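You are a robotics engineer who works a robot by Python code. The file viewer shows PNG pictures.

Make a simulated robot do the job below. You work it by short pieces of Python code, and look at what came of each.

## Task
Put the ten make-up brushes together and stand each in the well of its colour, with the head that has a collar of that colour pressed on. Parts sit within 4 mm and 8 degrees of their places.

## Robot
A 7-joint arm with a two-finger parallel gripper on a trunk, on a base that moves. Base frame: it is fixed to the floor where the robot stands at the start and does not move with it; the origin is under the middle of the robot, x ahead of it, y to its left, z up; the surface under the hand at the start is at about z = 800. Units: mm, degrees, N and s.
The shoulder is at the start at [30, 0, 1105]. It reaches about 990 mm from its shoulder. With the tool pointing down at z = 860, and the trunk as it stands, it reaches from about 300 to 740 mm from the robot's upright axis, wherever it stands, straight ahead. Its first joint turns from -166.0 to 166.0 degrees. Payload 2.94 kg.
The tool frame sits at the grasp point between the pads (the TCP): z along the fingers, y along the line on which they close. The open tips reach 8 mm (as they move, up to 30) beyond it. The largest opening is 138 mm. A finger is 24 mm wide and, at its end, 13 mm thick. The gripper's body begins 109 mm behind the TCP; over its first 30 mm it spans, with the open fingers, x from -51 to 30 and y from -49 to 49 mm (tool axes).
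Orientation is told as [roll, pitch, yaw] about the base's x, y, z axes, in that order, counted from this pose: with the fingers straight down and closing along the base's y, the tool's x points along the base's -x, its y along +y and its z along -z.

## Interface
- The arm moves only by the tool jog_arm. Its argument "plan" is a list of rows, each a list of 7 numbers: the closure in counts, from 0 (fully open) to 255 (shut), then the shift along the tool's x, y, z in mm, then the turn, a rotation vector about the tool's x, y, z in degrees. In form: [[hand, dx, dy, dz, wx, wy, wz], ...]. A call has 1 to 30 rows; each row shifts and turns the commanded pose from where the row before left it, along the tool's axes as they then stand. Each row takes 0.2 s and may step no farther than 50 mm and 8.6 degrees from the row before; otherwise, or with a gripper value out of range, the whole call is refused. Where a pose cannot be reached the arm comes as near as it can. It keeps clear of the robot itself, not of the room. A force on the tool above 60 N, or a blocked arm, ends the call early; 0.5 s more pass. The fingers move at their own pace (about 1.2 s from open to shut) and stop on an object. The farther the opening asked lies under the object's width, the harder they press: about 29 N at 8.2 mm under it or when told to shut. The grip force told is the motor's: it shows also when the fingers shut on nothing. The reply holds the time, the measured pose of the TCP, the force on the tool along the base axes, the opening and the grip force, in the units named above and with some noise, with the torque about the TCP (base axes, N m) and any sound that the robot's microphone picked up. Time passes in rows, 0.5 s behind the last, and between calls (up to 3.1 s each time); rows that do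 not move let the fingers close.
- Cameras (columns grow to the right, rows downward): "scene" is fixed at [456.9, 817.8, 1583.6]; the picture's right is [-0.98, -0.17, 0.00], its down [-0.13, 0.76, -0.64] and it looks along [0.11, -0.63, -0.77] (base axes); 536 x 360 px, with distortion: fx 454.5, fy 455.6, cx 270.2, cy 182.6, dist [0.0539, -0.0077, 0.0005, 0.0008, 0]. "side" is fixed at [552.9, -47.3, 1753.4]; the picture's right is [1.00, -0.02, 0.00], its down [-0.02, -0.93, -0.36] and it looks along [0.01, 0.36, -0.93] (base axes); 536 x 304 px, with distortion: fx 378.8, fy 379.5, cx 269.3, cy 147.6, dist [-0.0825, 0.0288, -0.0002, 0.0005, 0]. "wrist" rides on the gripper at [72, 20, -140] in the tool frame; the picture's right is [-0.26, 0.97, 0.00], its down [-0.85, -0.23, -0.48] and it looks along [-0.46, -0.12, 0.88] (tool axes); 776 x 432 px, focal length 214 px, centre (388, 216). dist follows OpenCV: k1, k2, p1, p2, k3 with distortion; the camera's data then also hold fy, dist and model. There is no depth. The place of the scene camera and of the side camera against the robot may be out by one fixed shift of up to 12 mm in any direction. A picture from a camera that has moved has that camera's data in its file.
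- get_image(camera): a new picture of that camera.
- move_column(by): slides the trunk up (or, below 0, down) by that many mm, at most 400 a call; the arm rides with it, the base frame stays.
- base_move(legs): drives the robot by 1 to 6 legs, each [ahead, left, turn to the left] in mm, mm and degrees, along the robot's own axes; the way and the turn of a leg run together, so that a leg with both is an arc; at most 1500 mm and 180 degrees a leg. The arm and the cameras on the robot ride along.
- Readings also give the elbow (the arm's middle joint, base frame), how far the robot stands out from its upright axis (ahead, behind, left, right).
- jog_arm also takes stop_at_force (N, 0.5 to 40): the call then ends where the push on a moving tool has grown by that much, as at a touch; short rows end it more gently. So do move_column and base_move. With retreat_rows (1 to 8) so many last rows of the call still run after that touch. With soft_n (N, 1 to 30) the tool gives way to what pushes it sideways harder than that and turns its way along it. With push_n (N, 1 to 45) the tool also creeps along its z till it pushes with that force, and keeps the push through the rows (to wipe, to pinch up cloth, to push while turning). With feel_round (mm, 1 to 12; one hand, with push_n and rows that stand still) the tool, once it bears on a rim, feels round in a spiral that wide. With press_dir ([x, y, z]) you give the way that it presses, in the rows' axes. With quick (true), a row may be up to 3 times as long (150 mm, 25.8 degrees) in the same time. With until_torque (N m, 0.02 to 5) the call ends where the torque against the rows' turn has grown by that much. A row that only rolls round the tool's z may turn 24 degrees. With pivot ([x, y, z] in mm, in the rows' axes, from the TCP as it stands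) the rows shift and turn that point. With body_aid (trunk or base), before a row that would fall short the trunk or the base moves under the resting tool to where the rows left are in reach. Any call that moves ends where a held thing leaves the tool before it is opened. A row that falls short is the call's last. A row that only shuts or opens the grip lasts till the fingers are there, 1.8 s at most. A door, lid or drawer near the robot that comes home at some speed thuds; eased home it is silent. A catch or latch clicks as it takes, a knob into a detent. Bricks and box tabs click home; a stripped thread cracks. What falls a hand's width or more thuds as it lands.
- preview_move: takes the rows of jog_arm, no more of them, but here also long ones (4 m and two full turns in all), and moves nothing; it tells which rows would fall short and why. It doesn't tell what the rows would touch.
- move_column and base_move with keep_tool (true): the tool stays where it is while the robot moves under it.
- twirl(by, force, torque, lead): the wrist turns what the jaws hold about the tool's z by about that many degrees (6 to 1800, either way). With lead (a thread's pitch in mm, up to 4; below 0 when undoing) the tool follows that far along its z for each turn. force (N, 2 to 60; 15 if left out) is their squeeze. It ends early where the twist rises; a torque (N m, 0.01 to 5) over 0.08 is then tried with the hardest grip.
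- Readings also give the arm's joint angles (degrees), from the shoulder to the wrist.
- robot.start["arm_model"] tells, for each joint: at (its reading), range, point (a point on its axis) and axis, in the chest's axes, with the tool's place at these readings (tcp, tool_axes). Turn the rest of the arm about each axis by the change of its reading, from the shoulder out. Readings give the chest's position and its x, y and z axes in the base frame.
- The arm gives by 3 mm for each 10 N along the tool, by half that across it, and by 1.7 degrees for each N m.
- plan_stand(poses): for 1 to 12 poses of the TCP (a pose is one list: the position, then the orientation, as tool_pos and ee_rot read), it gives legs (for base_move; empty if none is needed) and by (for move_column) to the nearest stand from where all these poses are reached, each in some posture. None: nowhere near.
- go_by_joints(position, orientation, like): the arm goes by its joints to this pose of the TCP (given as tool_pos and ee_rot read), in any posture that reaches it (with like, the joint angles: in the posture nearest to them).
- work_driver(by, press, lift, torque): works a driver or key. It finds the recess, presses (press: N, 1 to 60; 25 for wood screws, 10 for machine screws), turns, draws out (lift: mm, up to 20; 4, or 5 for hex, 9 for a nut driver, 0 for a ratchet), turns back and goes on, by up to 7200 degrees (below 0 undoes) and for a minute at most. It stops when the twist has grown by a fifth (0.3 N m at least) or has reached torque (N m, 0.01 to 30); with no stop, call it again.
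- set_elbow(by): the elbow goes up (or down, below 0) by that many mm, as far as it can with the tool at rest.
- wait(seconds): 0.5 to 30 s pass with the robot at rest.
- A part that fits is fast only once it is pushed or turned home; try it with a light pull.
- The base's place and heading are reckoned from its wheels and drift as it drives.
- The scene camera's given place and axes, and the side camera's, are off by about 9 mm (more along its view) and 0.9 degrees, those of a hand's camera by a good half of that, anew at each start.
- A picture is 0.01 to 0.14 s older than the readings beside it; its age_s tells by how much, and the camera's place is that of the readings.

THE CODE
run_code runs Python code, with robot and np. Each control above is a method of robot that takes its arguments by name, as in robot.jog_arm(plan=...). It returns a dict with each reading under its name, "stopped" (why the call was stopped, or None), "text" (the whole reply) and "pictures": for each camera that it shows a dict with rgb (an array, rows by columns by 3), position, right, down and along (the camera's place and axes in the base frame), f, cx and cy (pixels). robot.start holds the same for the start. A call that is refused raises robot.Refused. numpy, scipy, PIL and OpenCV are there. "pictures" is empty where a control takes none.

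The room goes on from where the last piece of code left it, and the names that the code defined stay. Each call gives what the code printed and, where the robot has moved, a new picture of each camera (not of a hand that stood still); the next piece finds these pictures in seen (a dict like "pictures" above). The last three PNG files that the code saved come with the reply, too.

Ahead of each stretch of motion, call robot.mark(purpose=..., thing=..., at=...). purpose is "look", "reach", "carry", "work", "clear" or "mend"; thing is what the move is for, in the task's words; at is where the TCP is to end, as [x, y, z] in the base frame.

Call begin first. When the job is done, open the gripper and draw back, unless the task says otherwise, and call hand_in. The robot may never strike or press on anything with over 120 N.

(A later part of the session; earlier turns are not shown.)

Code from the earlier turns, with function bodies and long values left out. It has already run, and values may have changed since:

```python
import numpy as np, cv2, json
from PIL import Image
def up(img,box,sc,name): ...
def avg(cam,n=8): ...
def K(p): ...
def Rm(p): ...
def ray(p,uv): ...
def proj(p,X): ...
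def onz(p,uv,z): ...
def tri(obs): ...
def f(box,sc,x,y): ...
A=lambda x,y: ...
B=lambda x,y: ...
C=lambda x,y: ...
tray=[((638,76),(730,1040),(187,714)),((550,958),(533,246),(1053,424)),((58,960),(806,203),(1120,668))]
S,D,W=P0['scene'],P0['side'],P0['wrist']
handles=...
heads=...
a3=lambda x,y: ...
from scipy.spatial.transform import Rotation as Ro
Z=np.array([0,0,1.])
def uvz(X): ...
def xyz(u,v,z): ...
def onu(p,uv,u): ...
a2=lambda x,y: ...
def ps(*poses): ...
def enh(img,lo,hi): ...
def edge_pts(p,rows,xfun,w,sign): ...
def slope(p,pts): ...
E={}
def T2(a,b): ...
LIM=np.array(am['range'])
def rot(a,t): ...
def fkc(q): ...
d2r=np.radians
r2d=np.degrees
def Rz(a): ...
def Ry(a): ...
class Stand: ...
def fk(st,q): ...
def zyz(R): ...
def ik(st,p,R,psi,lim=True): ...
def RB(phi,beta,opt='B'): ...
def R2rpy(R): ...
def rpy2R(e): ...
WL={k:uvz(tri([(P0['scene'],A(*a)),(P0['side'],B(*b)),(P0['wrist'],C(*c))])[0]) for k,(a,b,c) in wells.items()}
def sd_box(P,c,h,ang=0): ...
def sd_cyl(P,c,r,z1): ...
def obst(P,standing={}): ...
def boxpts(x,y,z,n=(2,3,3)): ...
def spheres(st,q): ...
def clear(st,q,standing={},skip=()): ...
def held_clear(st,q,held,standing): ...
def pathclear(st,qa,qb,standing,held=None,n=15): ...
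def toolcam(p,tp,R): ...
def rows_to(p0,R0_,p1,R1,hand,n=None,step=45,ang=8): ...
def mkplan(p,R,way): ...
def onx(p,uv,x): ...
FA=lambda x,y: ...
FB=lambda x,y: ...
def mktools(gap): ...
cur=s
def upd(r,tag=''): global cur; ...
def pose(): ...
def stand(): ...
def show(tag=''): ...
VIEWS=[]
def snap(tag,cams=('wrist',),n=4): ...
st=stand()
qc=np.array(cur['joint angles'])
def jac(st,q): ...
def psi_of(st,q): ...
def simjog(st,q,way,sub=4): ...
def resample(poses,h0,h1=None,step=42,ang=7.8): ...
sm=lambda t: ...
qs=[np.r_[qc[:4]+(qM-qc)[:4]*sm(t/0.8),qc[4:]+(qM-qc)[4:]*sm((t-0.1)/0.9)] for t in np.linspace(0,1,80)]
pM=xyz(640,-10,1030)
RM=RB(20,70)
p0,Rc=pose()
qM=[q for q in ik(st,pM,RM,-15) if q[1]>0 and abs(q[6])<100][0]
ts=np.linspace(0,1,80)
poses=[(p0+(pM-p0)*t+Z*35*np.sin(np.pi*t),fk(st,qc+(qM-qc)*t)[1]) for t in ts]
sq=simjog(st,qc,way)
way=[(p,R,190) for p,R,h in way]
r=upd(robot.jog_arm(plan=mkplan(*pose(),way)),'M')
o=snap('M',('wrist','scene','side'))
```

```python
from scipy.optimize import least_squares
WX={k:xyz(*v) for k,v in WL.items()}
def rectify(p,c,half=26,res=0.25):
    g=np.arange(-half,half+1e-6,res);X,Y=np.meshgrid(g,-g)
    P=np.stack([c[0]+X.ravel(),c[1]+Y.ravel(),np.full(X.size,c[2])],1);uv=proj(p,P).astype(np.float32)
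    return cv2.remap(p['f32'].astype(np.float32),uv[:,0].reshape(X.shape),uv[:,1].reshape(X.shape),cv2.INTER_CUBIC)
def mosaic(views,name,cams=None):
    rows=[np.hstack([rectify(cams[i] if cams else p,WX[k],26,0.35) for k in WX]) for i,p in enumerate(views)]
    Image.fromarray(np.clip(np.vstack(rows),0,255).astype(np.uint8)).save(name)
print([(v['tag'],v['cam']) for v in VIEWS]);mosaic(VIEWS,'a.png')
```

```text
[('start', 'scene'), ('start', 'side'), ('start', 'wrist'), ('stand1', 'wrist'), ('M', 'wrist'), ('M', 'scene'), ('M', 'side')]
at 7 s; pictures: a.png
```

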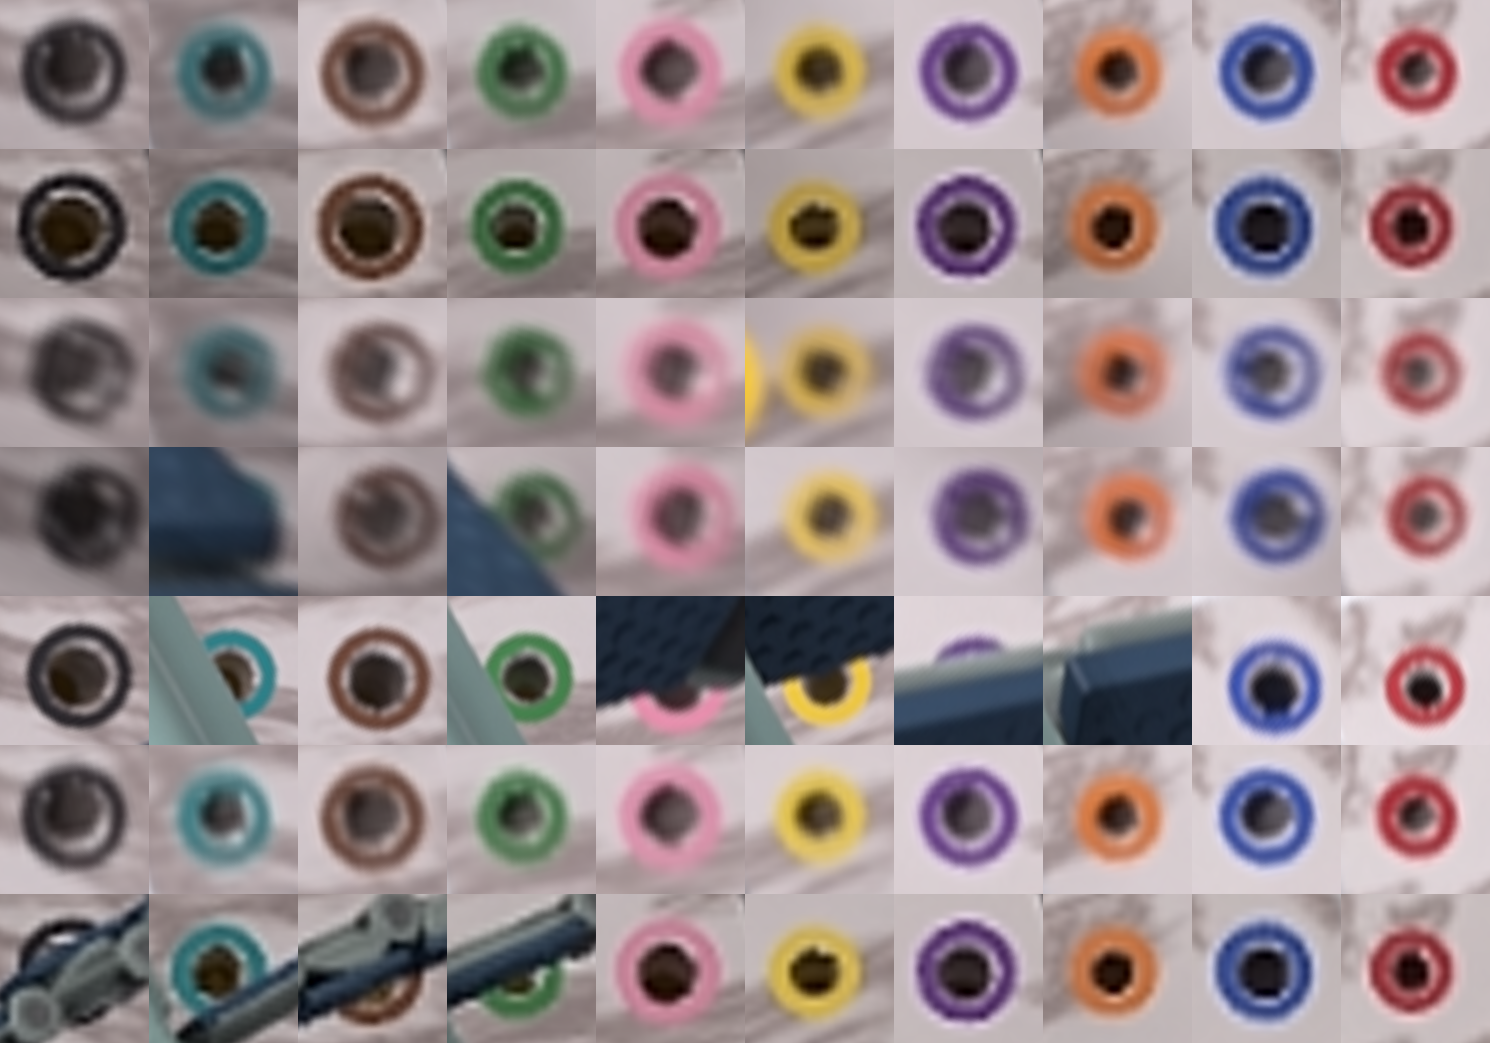

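```python
RR=dict(black=18.3,teal=16.5,brown=18,green=16,pink=17.8,yellow=15.6,purple=17.2,orange=15,blue=17,red=14.2)
def sample(p,P):
    uv=proj(p,P.reshape(-1,3)).astype(np.float32)
    return cv2.remap(p['f32'].astype(np.float32),uv[:,0].reshape(P.shape[:2]),uv[:,1].reshape(P.shape[:2]),cv2.INTER_CUBIC)
COL=dict(black=(45,42,48),teal=(45,125,130),brown=(110,70,52),green=(62,125,65),pink=(225,130,165),yellow=(220,185,70),purple=(100,55,135),orange=(215,110,55),blue=(50,70,160),red=(175,45,55))
def fitring(p,k,c,search=True):
    c=np.array(c,float).copy();R=RR[k];an=np.linspace(0,2*np.pi,72,endpoint=False);dirs=np.stack([np.cos(an),np.sin(an),0*an],1)
    col=np.array(COL[k],float)
    if search:
        best=None
        for dx in np.arange(-7,7.1,1):
            for dy in np.arange(-7,7.1,1):
                cc=c+[dx,dy,0];im=sample(p,cc+dirs[::3,None,:]*np.array([R-2.5,R+3])[None,:,None])
                sc=np.sum(np.clip(np.linalg.norm(im[:,1]-col,axis=1),0,110)-np.clip(np.linalg.norm(im[:,0]-col,axis=1),0,110))
                if best is None or sc>best[0]: best=(sc,cc)
        c=best[1]
    for it in range(3):
        rs=np.arange(R-2.5,R+4.6,0.1);im=sample(p,c+dirs[:,None,:]*rs[None,:,None]);pts=[]
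        for j in range(72):
            a=im[j,:3].mean(0);b=im[j,-8:].mean(0)
            if np.linalg.norm(a-col)>95 or np.linalg.norm(a-b)<35 or b[0]<b[1]+1 or b.min()<85 or np.ptp(b)>40: continue
            t=(im[j]-a)@(b-a)/((b-a)@(b-a));i=np.argmax(t>0.5)
            if i>0: pts.append(c+dirs[j]*np.interp(0.5,t[i-1:i+1],rs[i-1:i+1]))
        if len(pts)<26: return None
        pts=np.array(pts);free=len(pts)>55
        fun=lambda x:np.r_[np.linalg.norm(pts[:,:2]-x[:2],axis=1)-x[2],(x[2]-R)*(0.1 if free else 5)]
        o=least_squares(fun,[c[0],c[1],R],loss='soft_l1',f_scale=0.25);c[:2]=o.x[:2]
    return proj(p,c)[0],len(pts),o.x[2],np.std(fun(o.x)[:-1]),c
for v in VIEWS[:5]:
    v['obs']={}
    for k in WX:
        o=fitring(v,k,WX[k])
        if o and o[1]>=34 and o[3]<0.7: v['obs'][k]=(o[0],o[1])
        if o: print(v['tag'],v['cam'],k,o[1],round(o[2],2),round(o[3],2),o[4]-WX[k])
```

```text
start scene black 72 18.57 0.2 [-0.3  0.9  0. ]
start scene teal 72 16.43 0.25 [0.2 0.2 0. ]
start scene brown 72 18.2 0.18 [-0.1  0.5  0. ]
start scene green 72 15.87 0.23 [0.1 0.8 0. ]
start scene pink 52 18.05 0.35 [-0.2  0.5  0. ]
start scene yellow 72 15.94 0.19 [0.2 0.9 0. ]
start scene purple 72 17.01 0.13 [-0.1  0.9  0. ]
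start scene orange 72 15.25 0.21 [0.3 0.8 0. ]
start scene blue 72 16.52 0.17 [-0.   0.9  0. ]
start scene red 72 14.05 0.17 [0.4 1.  0. ]
start side black 72 18.81 0.27 [-1.2 -1.3  0. ]
start side teal 72 16.46 0.23 [-1.4 -1.4  0. ]
start side brown 72 18.35 0.21 [-0.9 -1.4  0. ]
start side green 72 15.99 0.18 [-1.6 -1.   0. ]
start side pink 60 18.16 0.43 [-1.  -1.2  0. ]
start side yellow 72 16.0 0.24 [-1.7 -1.2  0. ]
start side purple 72 17.29 0.26 [-0.9 -1.1  0. ]
start side orange 72 15.47 0.19 [-1.5 -0.9  0. ]
start side blue 72 16.85 0.2 [-1.  -0.9  0. ]
start side red 72 14.35 0.2 [-1.5 -0.9  0. ]
start wrist black 61 18.64 0.33 [2.7 0.1 0. ]
start wrist teal 72 16.45 0.28 [ 2.5 -0.2  0. ]
start wrist brown 65 18.13 0.41 [2.8 0.  0. ]
start wrist green 72 15.94 0.24 [2.7 0.1 0. ]
start wrist pink 50 18.2 0.24 [ 2.4 -0.4  0. ]
start wrist yellow 63 16.09 0.28 [ 2.3 -0.3  0. ]
start wrist purple 72 17.16 0.24 [ 2.3 -0.1  0. ]
start wrist orange 72 15.46 0.2 [ 1.6 -0.   0. ]
start wrist blue 69 16.76 0.22 [ 2.1 -0.2  0. ]
start wrist red 68 14.03 0.15 [ 1.9 -0.2  0. ]
stand1 wrist black 72 18.59 0.18 [4.9 1.4 0. ]
stand1 wrist brown 72 18.1 0.34 [4.9 1.3 0. ]
stand1 wrist green 44 16.03 0.35 [4.9 1.  0. ]
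stand1 wrist pink 51 18.12 0.29 [4.7 1.  0. ]
stand1 wrist yellow 72 16.09 0.29 [4.1 1.1 0. ]
stand1 wrist purple 72 17.06 0.17 [4.  1.5 0. ]
stand1 wrist orange 72 15.27 0.19 [4.  1.7 0. ]
stand1 wrist blue 72 16.65 0.12 [4.  1.7 0. ]
stand1 wrist red 69 14.02 0.13 [4.  1.6 0. ]
M wrist black 72 18.25 0.15 [ 1.5 -1.9  0. ]
M wrist teal 39 16.18 0.18 [ 2.1 -2.2  0. ]
M wrist brown 72 17.79 0.12 [ 2.1 -2.9  0. ]
M wrist green 50 15.53 0.09 [ 2.3 -2.4  0. ]
M wrist pink 30 17.81 0.44 [ 2.3 -4.1  0. ]
M wrist yellow 41 15.56 0.26 [ 2.3 -3.4  0. ]
M wrist blue 72 16.31 0.13 [ 2.8 -5.8  0. ]
M wrist red 72 13.83 0.13 [ 3.3 -5.7  0. ]
at 7 s; pictures: none, as the robot has not moved
```

```python
Mw,Ms,Md=VIEWS[4],VIEWS[5],VIEWS[6]
up(Mw['rgb'],(295,170,485,290),8,'a.png');up(Md['rgb'],(240,175,340,260),14,'b.png');up(Ms['rgb'],(220,0,350,105),11,'c.png')
```

```text
at 7 s; pictures: a.png, b.png, c.png
```

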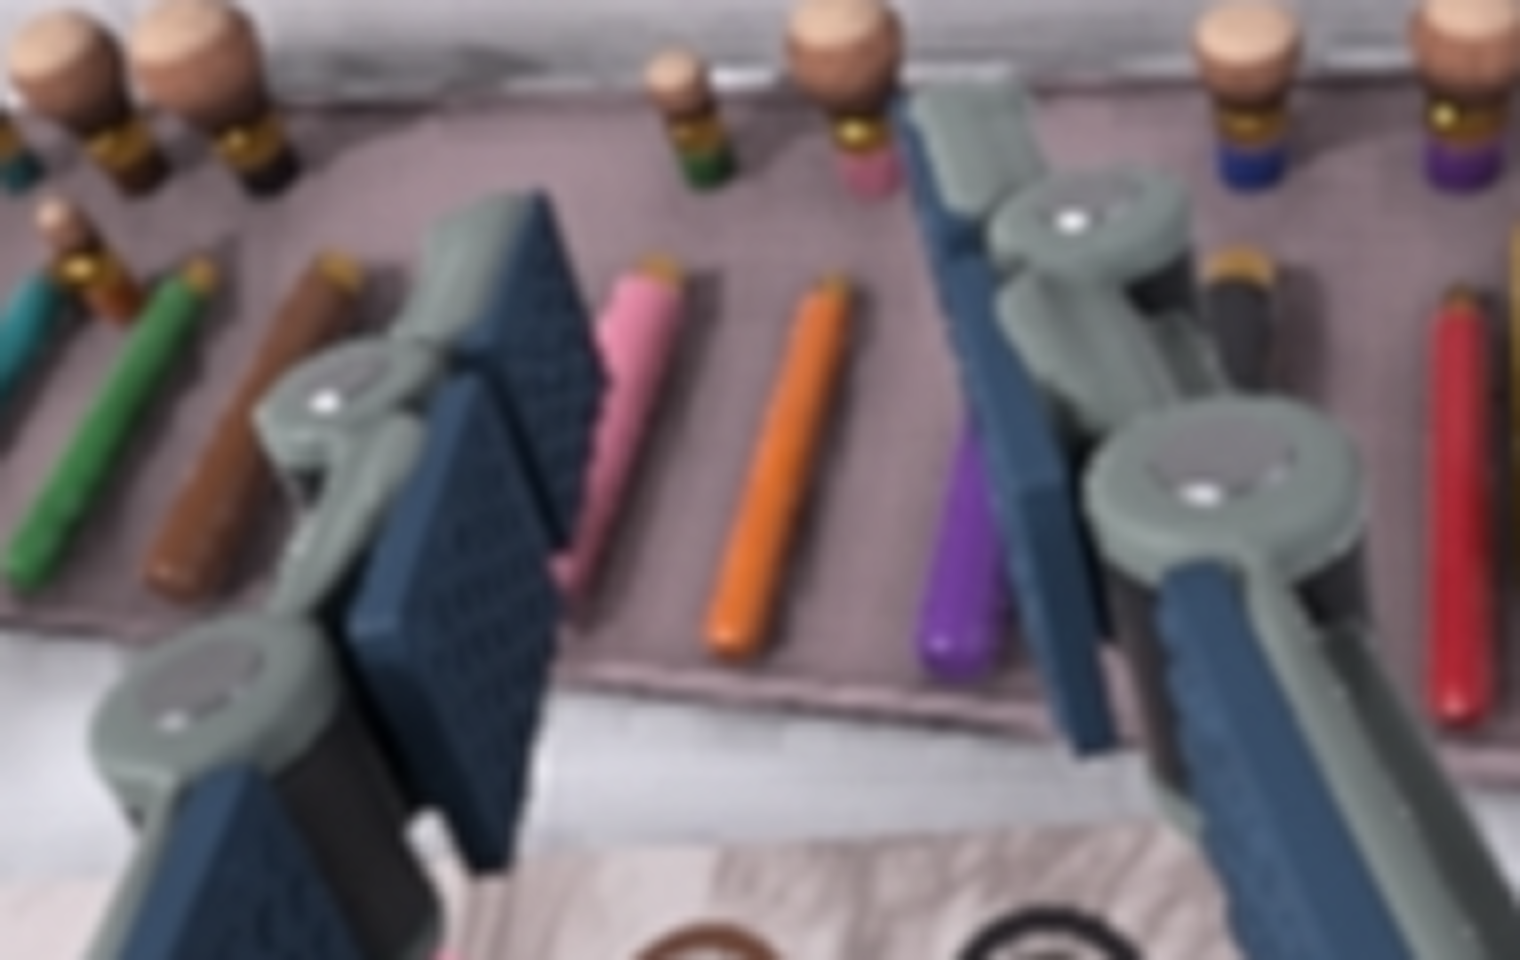

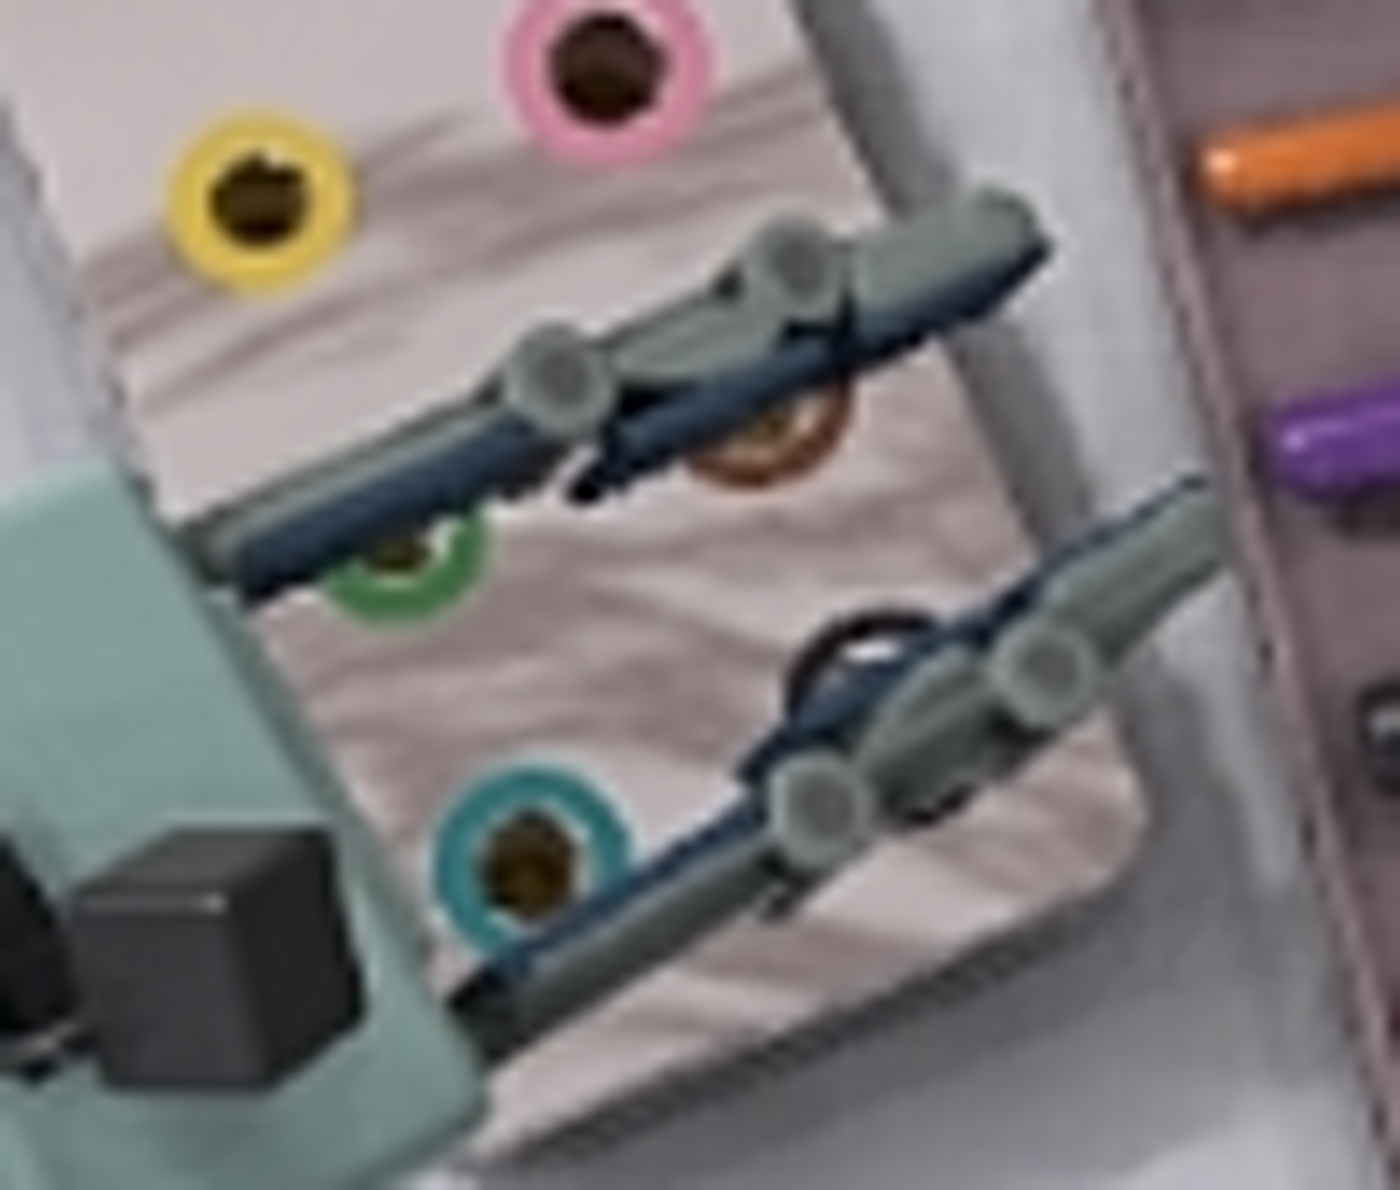

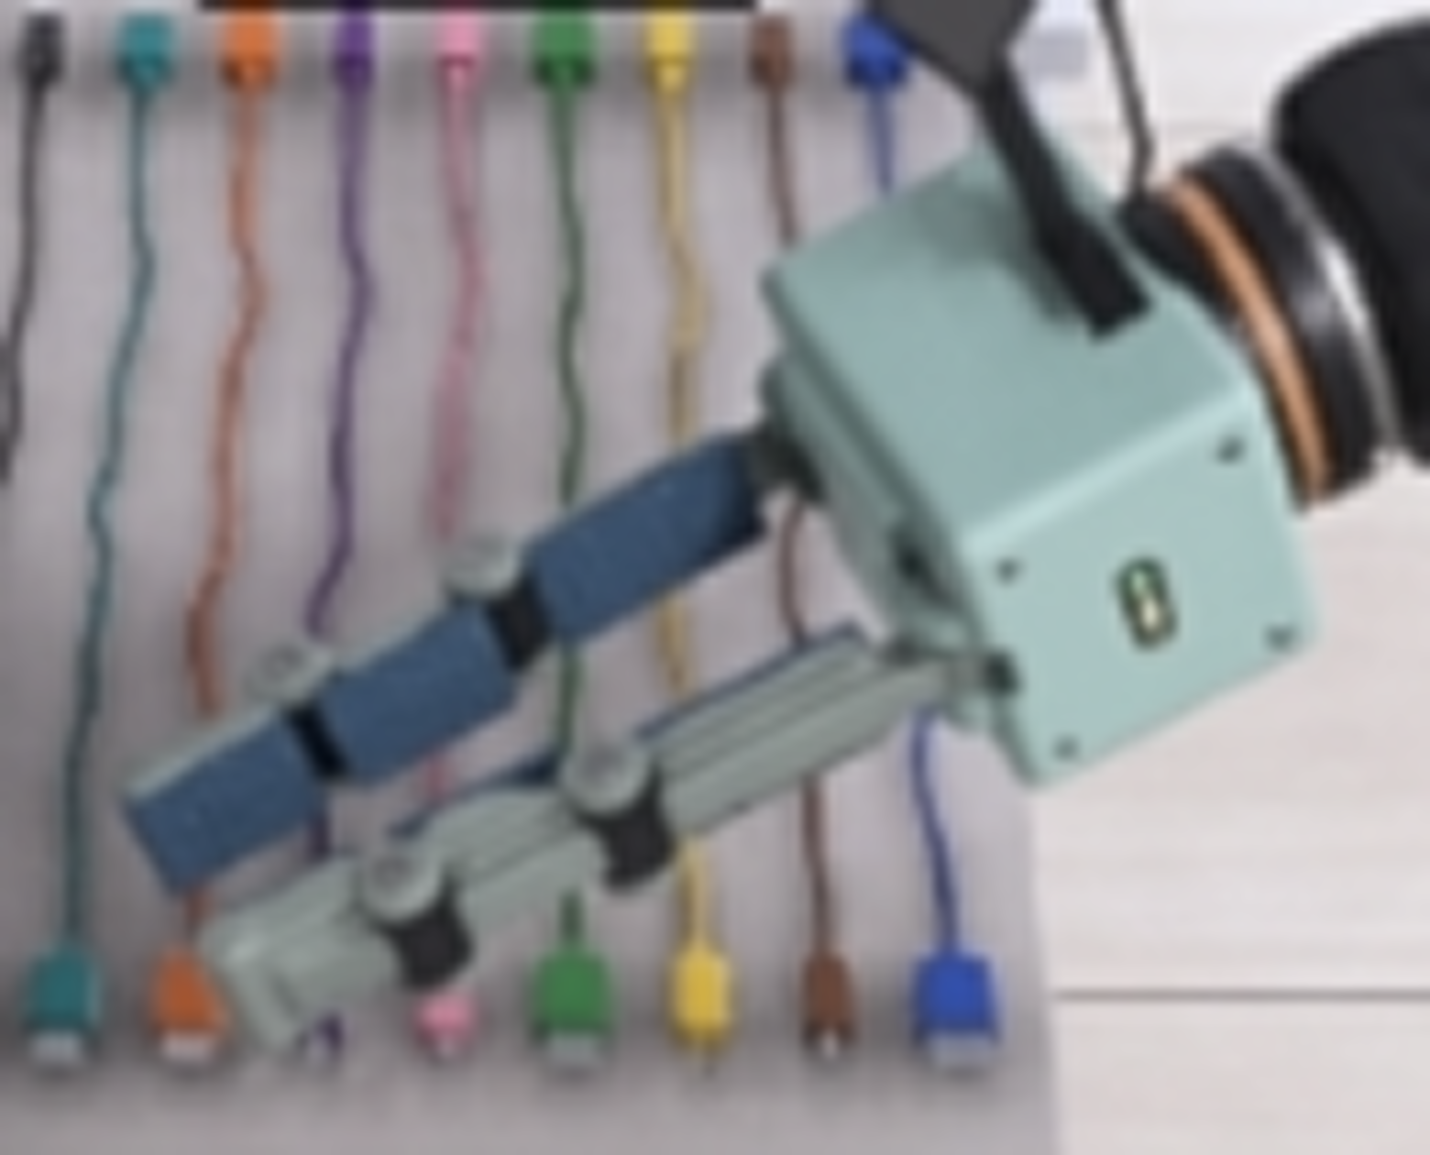

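```python
MW=lambda x,y:f((295,170),8,x,y);MD=lambda x,y:f((240,175),14,x,y);MS=lambda x,y:f((220,0),11,x,y)
Mw['fo']=[('k1',-1,1,MW(340,382)),('k2',-1,1,MW(194,680)),('k1',1,1,MW(1088,202)),('k2',1,1,MW(1223,458)),('tip',-1,1,MW(541,190)),('tip',-1,-1,MW(611,375)),('tip',1,1,MW(893,97)),('p2',-1,1,MW(398,636)),('p2',-1,-1,MW(506,873)),('p2',1,1,MW(1021,489)),('p2',1,-1,MW(1078,758))]
Md['fo']=[('k1',1,1,MD(1045,668)),('k2',1,1,MD(820,806)),('k1',-1,1,MD(793,265)),('k2',-1,1,MD(557,377))]
Ms['fo']=[('k1',1,1,MS(285,668)),('k2',1,1,MS(482,563)),('k1',-1,1,MS(398,873)),('k2',-1,1,MS(607,767)),('tip',1,1,MS(121,805)),('tip',1,-1,MS(172,897))]
W['fo']=[('k1',1,1,FA(455,223)),('k2',1,1,FA(880,462)),('tip',1,1,FA(138,152)),('tip',1,-1,FA(146,340)),('p2',1,1,FA(608,492)),('p2',1,-1,FA(575,748)),('k1',-1,1,FB(497,315)),('k2',-1,1,FB(192,648)),('tip',-1,1,FB(757,124)),('tip',-1,-1,FB(835,267)),('p2',-1,1,FB(378,628)),('p2',-1,-1,FB(535,768))]
def orth(M): u_,_,v_=np.linalg.svd(M);return u_@v_
def camnom():
    ws=[v for v in VIEWS if v['cam']=='wrist']
    return np.mean([v['tR'].T@(v['position']-v['tp']) for v in ws],0),orth(np.mean([Rm(v)@v['tR'] for v in ws],0))
CP,CR=camnom();print(CP,CR.round(4).tolist());CP=np.array([72.1,20,-139.6])
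def tool_from_cam(p):
    R=orth(Rm(p)).T@CR;return np.array(p['position'])-R@CP,R
for v in(Ms,Md): v['tp'],v['tR']=tool_from_cam(Mw)
print(Mw['tp'],Ms['tp'])
WK=list(WL);NS=3
def unpack(x):
    return dict(scene=x[0:6],side=x[6:12],wrist=x[12:18],st=x[18:18+3*NS].reshape(NS,3),fin=x[27:37],zt=x[37],W=x[38:58].reshape(10,2))
def stT(c,i):  # reading frame of stand i -> world
    d=c['st'][i];R=Rz(d2r(d[2]));o=np.array([80,70,0.]);return R,o-R@o+np.array([d[0],d[1],0])
def fixcam(p,c=None):
    c=c or CAL;q=dict(p);d=c[p['cam']];Rc=orth(Rm(p));pos=np.array(p['position'],float)
    dR=Ro.from_rotvec(d[3:],degrees=True).as_matrix()
    if p['cam']=='wrist':
        Rt=Rc.T@CR;pos=pos+Rt@d[:3];Rc=dR@Rc;Rs,ts=stT(c,p['stand']);pos=Rs@pos+ts;Rc=Rc@Rs.T
    else: pos=pos+d[:3];Rc=dR@Rc
    q['position']=pos;q['right'],q['down'],q['along']=Rc;return q
def finpt(c,kind,sy,sx,gap):
    xk,yk1,yk2,l1,l2,l3,hw,z_open,z_shut,dg=c['fin'];zt=z_open if gap>100 else z_shut;h=gap/2+dg
    return np.array({'k1':(xk*sx,sy*(h+yk1),zt-l1),'k2':(xk*sx,sy*(h+yk2),zt-l2),'tip':(hw*sx,sy*h,zt),'p2':(hw*sx,sy*h,zt-l3)}[kind])
EXTRA=[]
def resid(x,verbose=False):
    c=unpack(x);out=[]
    for v in VIEWS:
        if not v.get('obs') and not v.get('fo'): continue
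        q=fixcam(v,c);e1=e2=np.zeros((1,2))
        if v.get('obs'):
            ks=list(v['obs']);X=np.array([[*c['W'][WK.index(k)],c['zt']] for k in ks]);e1=proj(q,X)-np.array([v['obs'][k][0] for k in ks])
            out.append((e1/np.array([0.12 if v['obs'][k][1]>55 else 0.3 for k in ks])[:,None]).ravel())
        if v.get('fo'):
            tp,tR=tool_from_cam(v) if v['cam']=='wrist' else (v['tp'],v['tR']);Rs,ts=stT(c,v['stand'])
            X=np.array([Rs@(tp+tR@finpt(c,*o[:3],v['gap']))+ts for o in v['fo']]);e2=proj(q,X)-np.array([o[3] for o in v['fo']])
            out.append((e2/np.array([(0.4 if o[0][0]=='k' else 0.9)*(1.5 if v['cam']=='wrist' else 1) for o in v['fo']])[:,None]).ravel())
        if verbose: print(v['tag'],v['cam'],'ring rms',np.sqrt((e1**2).mean()).round(2),'finger',e2.round(1).tolist() if v.get('fo') else '')
    out+=[c['scene']/[8,8,8,.6,.6,.6],c['side']/[8,8,8,.6,.6,.6],c['wrist']/[3,3,3,.35,.35,.35],(c['st']/np.array([[3,3,.3],[.01,.01,.001],[5,5,.5]])).ravel(),(c['fin']-[14,13,13,38,78,73,12,8,30,0])/[3,3,3,5,5,5,.5,1,.7,.5]]
    for fn in EXTRA: out.append(fn(c))
    return np.concatenate(out)
X0=np.r_[np.zeros(27),[14,13,13,38,78,73,12,8,30,0],852,np.array([WX[k][:2] for k in WK]).ravel()]
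def solve(verbose=True):
    global X0,CAL,WX
    o=least_squares(resid,X0,loss='soft_l1',f_scale=2);X0=o.x;CAL=unpack(X0);sd=unpack(np.sqrt(np.diag(np.linalg.inv(o.jac.T@o.jac))))
    WX={k:np.array([*CAL['W'][i],CAL['zt']]) for i,k in enumerate(WK)}
    if verbose:
        resid(X0,True)
        for k in('scene','side','wrist','st','fin','zt'): print(k,np.round(CAL[k],2).tolist(),'+-',np.round(sd[k],2).tolist())
        for i,k in enumerate(WK): print(k,uvz(WX[k]),sd['W'][i].round(2))
solve()
```

```text
[  72.2   19.9 -139.2] [[-0.2625, 0.9649, 0.0005], [-0.8481, -0.2304, -0.4772], [-0.4604, -0.1257, 0.8788]]
[ 631.9  103.8 1027.9] [ 632.6  104.3 1028.4]
start scene ring rms 0.03 finger 
start side ring rms 0.05 finger 
start wrist ring rms 0.07 finger [[0.0, 0.2], [-0.2, -0.3], [1.0, -1.4], [1.3, -3.8], [-0.7, 1.3], [-0.9, 1.6], [0.1, 0.3], [-0.3, 0.3], [-0.7, -0.4], [-1.0, -1.0], [0.3, -4.9], [0.2, 1.4]]
stand1 wrist ring rms 0.07 finger 
M wrist ring rms 0.13 finger [[0.4, -0.3], [0.4, 0.4], [0.2, -0.3], [-0.1, -0.1], [-0.8, 0.0], [-1.4, 0.0], [2.0, -0.2], [0.9, -0.8], [1.3, 0.6], [-2.1, 1.0], [-1.3, 1.2]]
M scene ring rms 0.0 finger [[0.1, -0.3], [-0.2, -0.5], [-0.0, 0.1], [-0.2, 0.2], [0.1, 0.4], [-0.3, -0.0]]
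M side ring rms 0.0 finger [[0.2, 0.1], [-0.0, 0.1], [-0.0, 0.1], [-0.1, -0.0]]
scene [9.76, 3.78, 6.72, 0.33, -0.27, 0.34] +- [2.3, 1.51, 2.74, 0.15, 0.14, 0.1]
side [1.59, -2.75, -10.54, -0.33, -0.31, 0.41] +- [2.22, 1.78, 1.88, 0.12, 0.13, 0.11]
wrist [-1.11, -0.41, 3.97, -0.15, 0.05, 0.25] +- [0.48, 0.21, 1.01, 0.08, 0.07, 0.08]
st [[2.39, 0.5, 0.04], [-0.0, -0.0, 0.0], [-0.0, -0.0, 0.0]] +- [[0.34, 0.69, 0.08], [0.01, 0.01, 0.0], [5.0, 5.0, 0.5]]
fin [12.86, 11.98, 12.97, 38.16, 78.16, 74.95, 11.29, 8.17, 29.62, 2.06] +- [0.46, 0.41, 0.4, 0.84, 0.84, 0.73, 0.26, 0.58, 0.54, 0.37]
zt 846.23 +- 0.86
black [651.9 -11.1 846.2] [0.7 0.3]
teal [587.3 -24.  846.2] [0.7 0.3]
brown [639.9  49.8 846.2] [0.7 0.3]
green [575.3  36.7 846.2] [0.6 0.3]
pink [627.7 110.1 846.2] [0.7 0.4]
yellow [563.2  97.2 846.2] [0.6 0.3]
purple [615.6 171.1 846.2] [0.6 0.3]
orange [550.9 158.7 846.2] [0.6 0.3]
blue [603.4 231.9 846.2] [0.6 0.4]
red [538.8 218.8 846.2] [0.6 0.4]
at 7 s; pictures: none, as the robot has not moved
```

```python
def remeasure():
    global HB,HT,HD,WL
    Sc,Dc,Wc=fixcam(S),fixcam(D),fixcam(W);HB={};HT={};HD={}
    for k,(a,b,c,d) in handles.items():
        HB[k]=uvz(tri([(Sc,A(*a)),(Dc,B(*b))])[0]);HT[k]=uvz(tri([(Sc,A(*c)),(Dc,B(*d))])[0])
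    for k,(a,b,c) in heads.items(): HD[k]=uvz(tri([(Sc,A(*a)),(Dc,B(*b)),(Wc,C(*c))])[0])
    WL={k:uvz(v) for k,v in WX.items()}
    return Sc,Dc,Wc
Sc,Dc,Wc=remeasure()
for k in HB: print(k,HB[k],HT[k],'head',HD[k])
print('cap',uvz(tri([(Sc,A(1270,210)),(Dc,B(78,518)),(Wc,C(320,395))])[0]),'corner',uvz(tri([(Sc,a3(400,328)),(Dc,a3(1307,805))])[0]),'nozzle',uvz(tri([(Sc,A(885,600)),(Dc,B(322,65))])[0]))
print('roller',uvz(tri([(Sc,A(1182,197)),(Dc,B(152,895))])[0]),uvz(onz(Dc,B(108,820),821)),uvz(onz(Dc,B(190,815),821)))
for a,b,c in tray: print('tray',uvz(tri([(Sc,A(*a)),(Dc,B(*b)),(Wc,C(*c))])[0]))
def obst(P,standing={}):
    o={'table':sd_box(P,(655,600,700),(296,770,100)),'wall':948-P[:,0],'cab':sd_box(P,(900,300,1600),(170,1500,350)),
       'holder':sd_box(P,(595.5,103,824),(67,163,24),11.3),'bottle':np.minimum(sd_cyl(P,(413,188),32,982),sd_cyl(P,(413,188),17,1023)),
       'spray':np.minimum(sd_box(P,(537,440,880),(56,38,90),-22),sd_box(P,(545,430,940),(50,18,145),-22)),
       'roller':np.minimum(sd_box(P,(402,68,823),(25,52,24)),sd_box(P,(401,-42,815),(14,62,16))),'monitor':sd_box(P,(900,-500,900),(90,290,200))}
    for k,(c,r,z1) in standing.items(): o['s_'+k]=sd_cyl(P,c,r,z1)
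    return o
TOOLS=mktools(36);st=stand();qc=np.array(cur['joint angles'])
for z in (880,900,920):
  for psi in (-35,-50,-65,-80):
    for q in ik(st,xyz(806,-27,z),RB(0,0),psi):
        if q[1]<0 or abs(q[6])>100: continue
        tr=np.array([uvz(fk(st,qc+(q-qc)*t)[0]) for t in np.linspace(0,1,21)])
        print(z,psi,q.round(),pathclear(st,qc,q,{},None,21)[0],'umax',tr[:,0].max().round(),'zmin',tr[:,2].min().round(),tr[tr[:,2].argmin()])
```

```text
yellow [870.1 -96.5 813.4] [752.8 -99.6 811.7] head [808.3 374.  852. ]
red [732.6 -77.1 813.2] [851.2 -77.8 811.5] head [849.4 414.9 843.6]
black [735.7 -25.8 817.9] [854.9 -26.8 815.3] head [895.1 284.6 868.7]
purple [732.5  26.8 817.2] [852.   25.6 814.5] head [896.6 -77.1 856.1]
orange [732.3  79.  814.7] [850.4  76.9 811.1] head [836.7 311.4 848. ]
pink [732.1 129.1 817.7] [852.3 128.6 815.2] head [895.5  78.5 862.9]
blue [732.3 181.7 815.5] [851.3 181.3 814.3] head [895.8 -25.  853.9]
brown [733.3 232.4 815.7] [852.2 232.6 814.4] head [894.9 336.2 865.6]
green [732.1 284.6 816. ] [850.8 284.1 813.7] head [895.7 130.3 845.9]
teal [732.3 338.3 815.6] [851.5 337.7 813.6] head [894.9 388.9 859.6]
cap [ 414.4  186.9 1016.1] corner [ 952.  -167.5  798.5] nozzle [ 584.1  410.8 1065.2]
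roller [405.6  17.2 848.6] [379.6  72.6 821. ] [429.7  66.5 821. ]
tray [ 726.4 -123.9  805.3]
tray [724.  433.5 805.9]
tray [932.1 433.3 807.5]
880 -35 [  7.  71.  37.  37. 144. -78.   5.] (np.float64(25.6), 'cab', 'fore', np.float64(0.9)) umax 858.0 zmin 880.0 [806. -27. 880.]
880 -50 [ 11.  75.  52.  37. 129. -82.   8.] (np.float64(25.4), 'cab', 'fore', np.float64(0.85)) umax 868.0 zmin 880.0 [806. -27. 880.]
880 -65 [ 13.  79.  67.  37. 115. -86.  11.] (np.float64(21.4), 'cab', 'fore', np.float64(0.8)) umax 877.0 zmin 880.0 [806. -27. 880.]
880 -80 [ 15.  83.  82.  37. 101. -90.  12.] (np.float64(13.1), 'cab', 'fore', np.float64(0.8)) umax 887.0 zmin 880.0 [806. -27. 880.]
900 -35 [  7.  70.  37.  36. 145. -81.   4.] (np.float64(11.9), 'cab', 'fore', np.float64(0.9)) umax 860.0 zmin 900.0 [806. -27. 900.]
900 -50 [ 11.  73.  53.  36. 130. -84.   8.] (np.float64(12.1), 'cab', 'fore', np.float64(0.9)) umax 870.0 zmin 900.0 [806. -27. 900.]
900 -65 [ 13.  77.  68.  36. 115. -88.  10.] (np.float64(6.6), 'cab', 'fore', np.float64(0.8)) umax 880.0 zmin 900.0 [806. -27. 900.]
900 -80 [ 14.  82.  82.  36. 101. -92.  12.] (np.float64(-2.1), 'cab', 'fore', np.float64(0.8)) umax 889.0 zmin 900.0 [806. -27. 900.]
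920 -35 [  7.  69.  38.  34. 145. -83.   4.] (np.float64(-2.5), 'cab', 'fore', np.float64(0.95)) umax 863.0 zmin 920.0 [806. -27. 920.]
920 -50 [ 10.  72.  53.  34. 130. -86.   7.] (np.float64(-3.4), 'cab', 'fore', np.float64(0.85)) umax 874.0 zmin 920.0 [806. -27. 920.]
920 -65 [ 12.  76.  68.  34. 116. -90.   9.] (np.float64(-8.9), 'cab', 'fore', np.float64(0.85)) umax 883.0 zmin 920.0 [806. -27. 920.]
920 -80 [ 13.  80.  83.  34. 102. -94.  11.] (np.float64(-18.0), 'cab', 'fore', np.float64(0.8)) umax 893.0 zmin 920.0 [806. -27. 920.]
at 7 s; pictures: none, as the robot has not moved
```

```python
for n,(a,b) in E.items():
    o1,k1,v1=slope(Sc,a);o2,k2,v2=slope(Dc,b);m1,m2=np.median(k1),np.median(k2)
    z=(o2[0]-o1[0]+m1*o1[2]-m2*o2[2])/(m1-m2);print(n,np.round(k1[::6],4).tolist(),np.round(k2[::6],4).tolist(),'z',z,'u',o1[0]+m1*(z-o1[2]))
from scipy.interpolate import CubicSpline,PchipInterpolator
def spline(keys,n=120):
    # keys: (wrist-free) TCP uvz, phi, beta
    k=np.array(keys,float);d=np.r_[0,np.cumsum(np.maximum(np.linalg.norm(np.diff(k[:,:3],axis=0),axis=1)/42,np.linalg.norm(np.diff(k[:,3:5],axis=0),axis=1)/7.8)+1e-3)]
    y=PchipInterpolator(d,k)(np.linspace(0,d[-1],n));return [(xyz(*a[:3]),RB(a[3],a[4])) for a in y]
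def report(st,q0,way,stg={},held=None,every=1):
    sq=simjog(st,q0,way);prev=q0
    for i,((p,R,h),q) in enumerate(zip(way,sq)):
        if i%every==0 or i==len(way)-1:
            c=clear(st,q,stg);hc=held_clear(st,q,held,stg) if held is not None else ''
            print(i,uvz(p),'w',uvz(fk(st,q)[3]).round(),q.round(),'psi',round(psi_of(st,q)),'dq',np.abs(q-prev).max().round(),f'{c[0]:.0f} {c[1]}/{c[2]}',hc,'err',np.linalg.norm(fk(st,q)[0]-p).round(1))
        prev=q
    return sq
p0,Rc=tool_from_cam(Mw)
for mid in (-15,-25,-35):
    print('mid',mid)
    poses=spline([(*uvz(p0),20,70),(690,-60,980,mid*0.6,55),(740,-60,935,mid,38),(790,-40,895,mid*0.5,15),(806,-27,880,0,0)]);poses[0]=(p0,Rc)
    way=resample(poses,190);sq=report(st,qc,way,every=2)
```

```text
low [-0.6172, -0.616, -0.6148, -0.6135, -0.6128] [-0.521, -0.5214, -0.5221, -0.5235, -0.5241] z 1427.413100234121 u 702.326911315364
up [-0.7354, -0.7335, -0.7321] [-0.5651, -0.5662, -0.5666, -0.5684, -0.569] z 1459.0017517097515 u 698.4999110119893
mid -15
0 [ 646.8  -23.6 1022. ] w [ 400.  -78. 1122.] [ 19.  19.   5. 140. 136.  51.  15.] psi -2 dq 11.0 149 chest/fore  err 0.0
2 [ 667.9  -51.7 1001.1] w [ 428.  -45. 1129.] [ 11.  19.   5. 137. 160.  39.   8.] psi -2 dq 12.0 128 holder/tool  err 0.0
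4 [704.1 -60.  966.9] w [ 499.  -18. 1140.] [-19.  25. -22. 125. 164.  20.  22.] psi 9 dq 17.0 95 holder/tool  err 1.2
6 [746.1 -59.6 929.9] w [ 593.  -19. 1151.] [ -4.  33.  -3. 106. 160.  -7.  27.] psi 2 dq 14.0 82 holder/tool  err 0.0
8 [780.  -46.1 903.2] w [ 684.  -29. 1157.] [  6.  44.  12.  84. 163. -33.  14.] psi -9 dq 13.0 54 cab/wrist  err 0.0
10 [800.3 -32.9 885.7] w [ 768.  -31. 1156.] [  5.  59.  17.  56. 164. -60.   4.] psi -14 dq 15.0 24 cab/fore  err 0.0
11 [806. -27. 880.] w [ 806.  -27. 1152.] [  2.  68.  17.  37. 164. -76.  -1.] psi -16 dq 19.0 27 cab/fore  err 0.0
mid -25
0 [ 645.4  -21.6 1023.4] w [ 398.  -77. 1121.] [ 19.  19.   6. 140. 136.  51.  14.] psi -2 dq 11.0 147 chest/fore  err 0.0
2 [ 661.6  -46.9 1007.1] w [ 417.  -40. 1126.] [ 12.  18.   5. 139. 161.  42.   6.] psi -2 dq 13.0 135 holder/tool  err 0.0
4 [687.5 -59.9 982.4] w [ 469.   -5. 1135.] [-36.  26. -39. 131. 164.  29.  27.] psi 16 dq 31.0 105 holder/tool  err 7.5
6 [723.3 -60.  949.6] w [ 549.   15. 1145.] [-34.  33. -35. 116. 162.   5.  43.] psi 18 dq 12.0 87 holder/tool  err 0.0
8 [760.3 -55.8 918.6] w [ 636.   -4. 1155.] [ -8.  37.  -5.  97. 162. -19.  33.] psi 3 dq 15.0 81 holder/tool  err 0.0
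10 [786.3 -42.3 898.1] w [ 707.  -22. 1158.] [  4.  47.  11.  77. 164. -39.  18.] psi -8 dq 11.0 41 cab/fore  err 0.1
12 [801.8 -31.8 884.4] w [ 776.  -29. 1155.] [  4.  60.  17.  53. 164. -63.   6.] psi -14 dq 13.0 22 cab/fore  err 0.0
13 [806. -27. 880.] w [ 806.  -27. 1152.] [  2.  68.  17.  37. 163. -76.  -1.] psi -16 dq 16.0 27 cab/fore  err 0.0
mid -35
0 [ 644.6  -20.3 1024.2] w [ 396.  -75. 1121.] [ 19.  19.   6. 140. 136.  52.  14.] psi -2 dq 12.0 146 chest/fore  err 0.0
2 [ 658.   -43.4 1010.6] w [ 411.  -35. 1125.] [ 11.  18.   6. 140. 162.  44.   5.] psi -2 dq 14.0 139 holder/tool  err 0.0
4 [678.6 -58.  990.8] w [ 454.    3. 1132.] [-45.  28. -48. 134. 164.  33.  30.] psi 21 dq 38.0 110 holder/tool  err 13.1
6 [705.6 -60.  965.5] w [ 521.   36. 1140.] [-52.  37. -53. 122. 164.  12.  52.] psi 29 dq 12.0 96 holder/tool  err 0.0
8 [740.9 -60.  934.2] w [ 605.   35. 1150.] [-32.  37. -31. 104. 164. -11.  52.] psi 18 dq 14.0 80 holder/tool  err 0.0
10 [771.3 -50.9 910. ] w [ 669.    2. 1156.] [ -7.  41.  -3.  88. 164. -28.  36.] psi 2 dq 12.0 60 cab/wrist  err 0.1
12 [790.7 -39.6 894.4] w [ 726.  -20. 1158.] [  3.  50.  11.  72. 164. -45.  20.] psi -9 dq 9.0 31 cab/fore  err 0.1
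14 [802.9 -30.9 883.3] w [ 782.  -29. 1155.] [  4.  62.  17.  51. 164. -65.   6.] psi -15 dq 11.0 22 cab/fore  err 0.0
15 [806. -27. 880.] w [ 806.  -27. 1152.] [  2.  69.  17.  37. 163. -76.  -1.] psi -16 dq 13.0 27 cab/fore  err 0.0
at 7 s; pictures: none, as the robot has not moved
```

```python
HR=dict(black=18,brown=17,pink=14,purple=13,blue=12,teal=11,green=9,yellow=9,orange=8,red=7)
ONTRAY=set(HR);STG={}
_ob=obst
def obst(P,standing={}):
    o=_ob(P,standing);o['cab']=sd_box(P,(900,300,1640),(200,1500,350));o['tray']=sd_box(P,(829,155,800),(105,280,6))
    for k in ONTRAY: o['h_'+k]=sd_cyl(P,HD[k][:2],HR[k],HD[k][2]+3)
    return o
pG=xyz(812,-26.4,880);RG=RB(-0.4,0)
qG=[q for q in ik(st,pG,RG,-55) if q[1]>0 and abs(q[6])<100][0];print(qG)
for t in np.linspace(0,1,11):
    q=qc+(qG-qc)*t;p,R,e,w=fk(st,q)[:4];print(round(t,1),uvz(p),uvz(p+30*R[:,2]),uvz(w),clear(st,q))
```

```text
[  9.9  77.1  57.   32.8 124.8 -84.3   7.8]
0.0 [ 640.5   -6.9 1028.4] [ 667.1    2.8 1018.3] [ 399.9  -94.2 1120.3] (np.float64(154.2), 'chest', 'fore')
0.1 [693.9  -6.2 995.4] [719.    2.7 981.6] [ 466.   -86.9 1120. ] (np.float64(123.1), 'holder', 'tool')
0.2 [744.8  -3.1 970.8] [768.7   4.4 954.2] [ 528.6  -70.7 1121.4] (np.float64(116.3), 'holder', 'tool')
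0.3 [791.3   1.4 954.1] [814.    7.  935.2] [ 586.   -49.1 1125.2] (np.float64(99.0), 'h_blue', 'tool')
0.4 [830.8   5.5 943.5] [852.1   8.9 922.8] [ 637.   -25.8 1131.8] (np.float64(70.1), 'h_blue', 'tool')
0.5 [860.7   7.3 936.6] [880.5   8.6 914.1] [ 681.4   -4.8 1140.8] (np.float64(49.3), 'wall', 'tool')
0.6 [878.8   5.4 930.4] [896.4   4.9 906.1] [ 719.4   10.4 1150.7] (np.float64(33.8), 'wall', 'tool')
0.7 [883.6  -0.3 922.5] [898.2  -2.2 896.4] [ 751.3   17.  1159.6] (np.float64(32.8), 'wall', 'tool')
0.8 [873.9  -8.9 911.2] [884.5 -11.3 883.2] [ 777.6   13.2 1164.6] (np.float64(26.4), 'h_blue', 'tool')
0.9 [849.7 -18.4 896.4] [855.4 -20.2 867. ] [ 798.    -1.5 1162.9] (np.float64(22.5), 'h_blue', 'tool')
1.0 [812.  -26.4 880. ] [812.  -26.4 850. ] [ 812.   -26.4 1152. ] (np.float64(38.1), 'wall', 'tool')
at 7 s; pictures: none, as the robot has not moved
```

```python
pN=xyz(765,-26,945);RN=RB(4,30)
qN=[q for q in ik(st,pN,RN,-50) if q[1]>0 and abs(q[6])<100][0];print(qN)
for t in np.linspace(0,1,6):
    q=qc+(qN-qc)*t;p,R,e,w=fk(st,q)[:4];print(round(t,1),uvz(p),uvz(w),clear(st,q))
poses=spline([(765,-26,945,4,30),(795,-26,908,1,12),(812,-26.4,880,-0.4,0)]);report(st,qN,resample(poses,190))
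robot.mark(purpose='reach',thing='black brush handle',at=[float(a) for a in pG])
r=upd(robot.go_by_joints(position=pN.tolist(),orientation=R2rpy(RN).tolist(),like=qN.tolist()),'N');show();print(r['text'])
o=snap('N',('wrist','scene','side'));tp,tR=tool_from_cam(o['wrist']);print(uvz(tp),Ro.from_matrix(RN.T@tR).as_rotvec(degrees=True),psi_of(stand(),np.array(cur['joint angles'])))
up(o['wrist']['rgb'],(0,0,776,432),2,'a.png')
```

```text
[ 42.6  55.6  66.8  96.3 105.8 -41.4  36.8]
0.0 [ 640.5   -6.9 1028.4] [ 399.9  -94.2 1120.3] (np.float64(154.2), 'chest', 'fore')
0.2 [667.   15.3 960.9] [ 457.9  -76.4 1108.7] (np.float64(85.9), 'holder', 'tool')
0.4 [691.3  29.1 919.3] [ 510.9  -53.7 1105.3] (np.float64(47.6), 'holder', 'tool')
0.6 [718.4  30.2 905.1] [ 558.   -33.3 1115.4] (np.float64(52.0), 'holder', 'tool')
0.8 [745.8  13.3 915.9] [ 598.1  -24.3 1141.2] (np.float64(77.6), 'holder', 'tool')
1.0 [765. -26. 945.] [ 629.3  -35.5 1180.6] (np.float64(73.9), 'cab', 'wrist')
0 [778.1 -26.  930.4] w [ 674.  -31. 1182.] [ 37.  60.  66.  86. 112. -52.  30.] psi -53 dq 11.0 59 cab/wrist  err 0.0
1 [790.3 -26.  914.6] w [ 720.  -28. 1177.] [ 30.  65.  65.  73. 116. -62.  24.] psi -56 dq 13.0 54 cab/fore  err 0.0
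2 [801.6 -26.1 897.9] w [ 766.  -26. 1168.] [ 22.  70.  63.  57. 119. -73.  18.] psi -58 dq 16.0 58 cab/fore  err 0.0
3 [812.  -26.4 880. ] w [ 812.  -26. 1152.] [ 11.  78.  61.  33. 120. -85.   9.] psi -59 dq 24.0 38 wall/tool  err 0.0
 uvz [765.1 -24.7 944.3] rpy [-0.3, 30.1, -165.9] F [0.3, -0.5, 0.6] M [-0.02, 0.01, 0.01] gap 35.5 0.1 q [42.1, 54.0, 65.0, 96.6, 108.0, -39.6, 35.8] stop None t 10.1
time_s: 10.1
tool_pos: [757.8, 108.5, 944.3]
ee_rot: [-0.3, 30.1, -165.9]
wrist_force: [0.3, -0.5, 0.6]
moment: [-0.02, 0.01, 0.01]
finger_gap: 35.5
grip_force: 0.1
joint angles: [42.1, 54.0, 65.0, 96.6, 108.0, -39.6, 35.8]
elbow: [350.3, -108.6, 1301.7]
trunk travel left (down, up): [-325.0, 128.0]
robot x, y, heading: [80.2, 66.9, 0.1]
stands out: [712.0, 283.0, 283.0, 283.0]
chest position: [77.4, 69.4, 1103.2]
chest axes: [[1.0, 0.0023, 0.0], [-0.0023, 1.0, 0.0], [0.0, 0.0, 1.0]]
[765.8 -23.8 944.2] [ 0.2  0.2 -0.1] -47.82303801519959
at 10 s; pictures: scene, wrist, side, a.png
```

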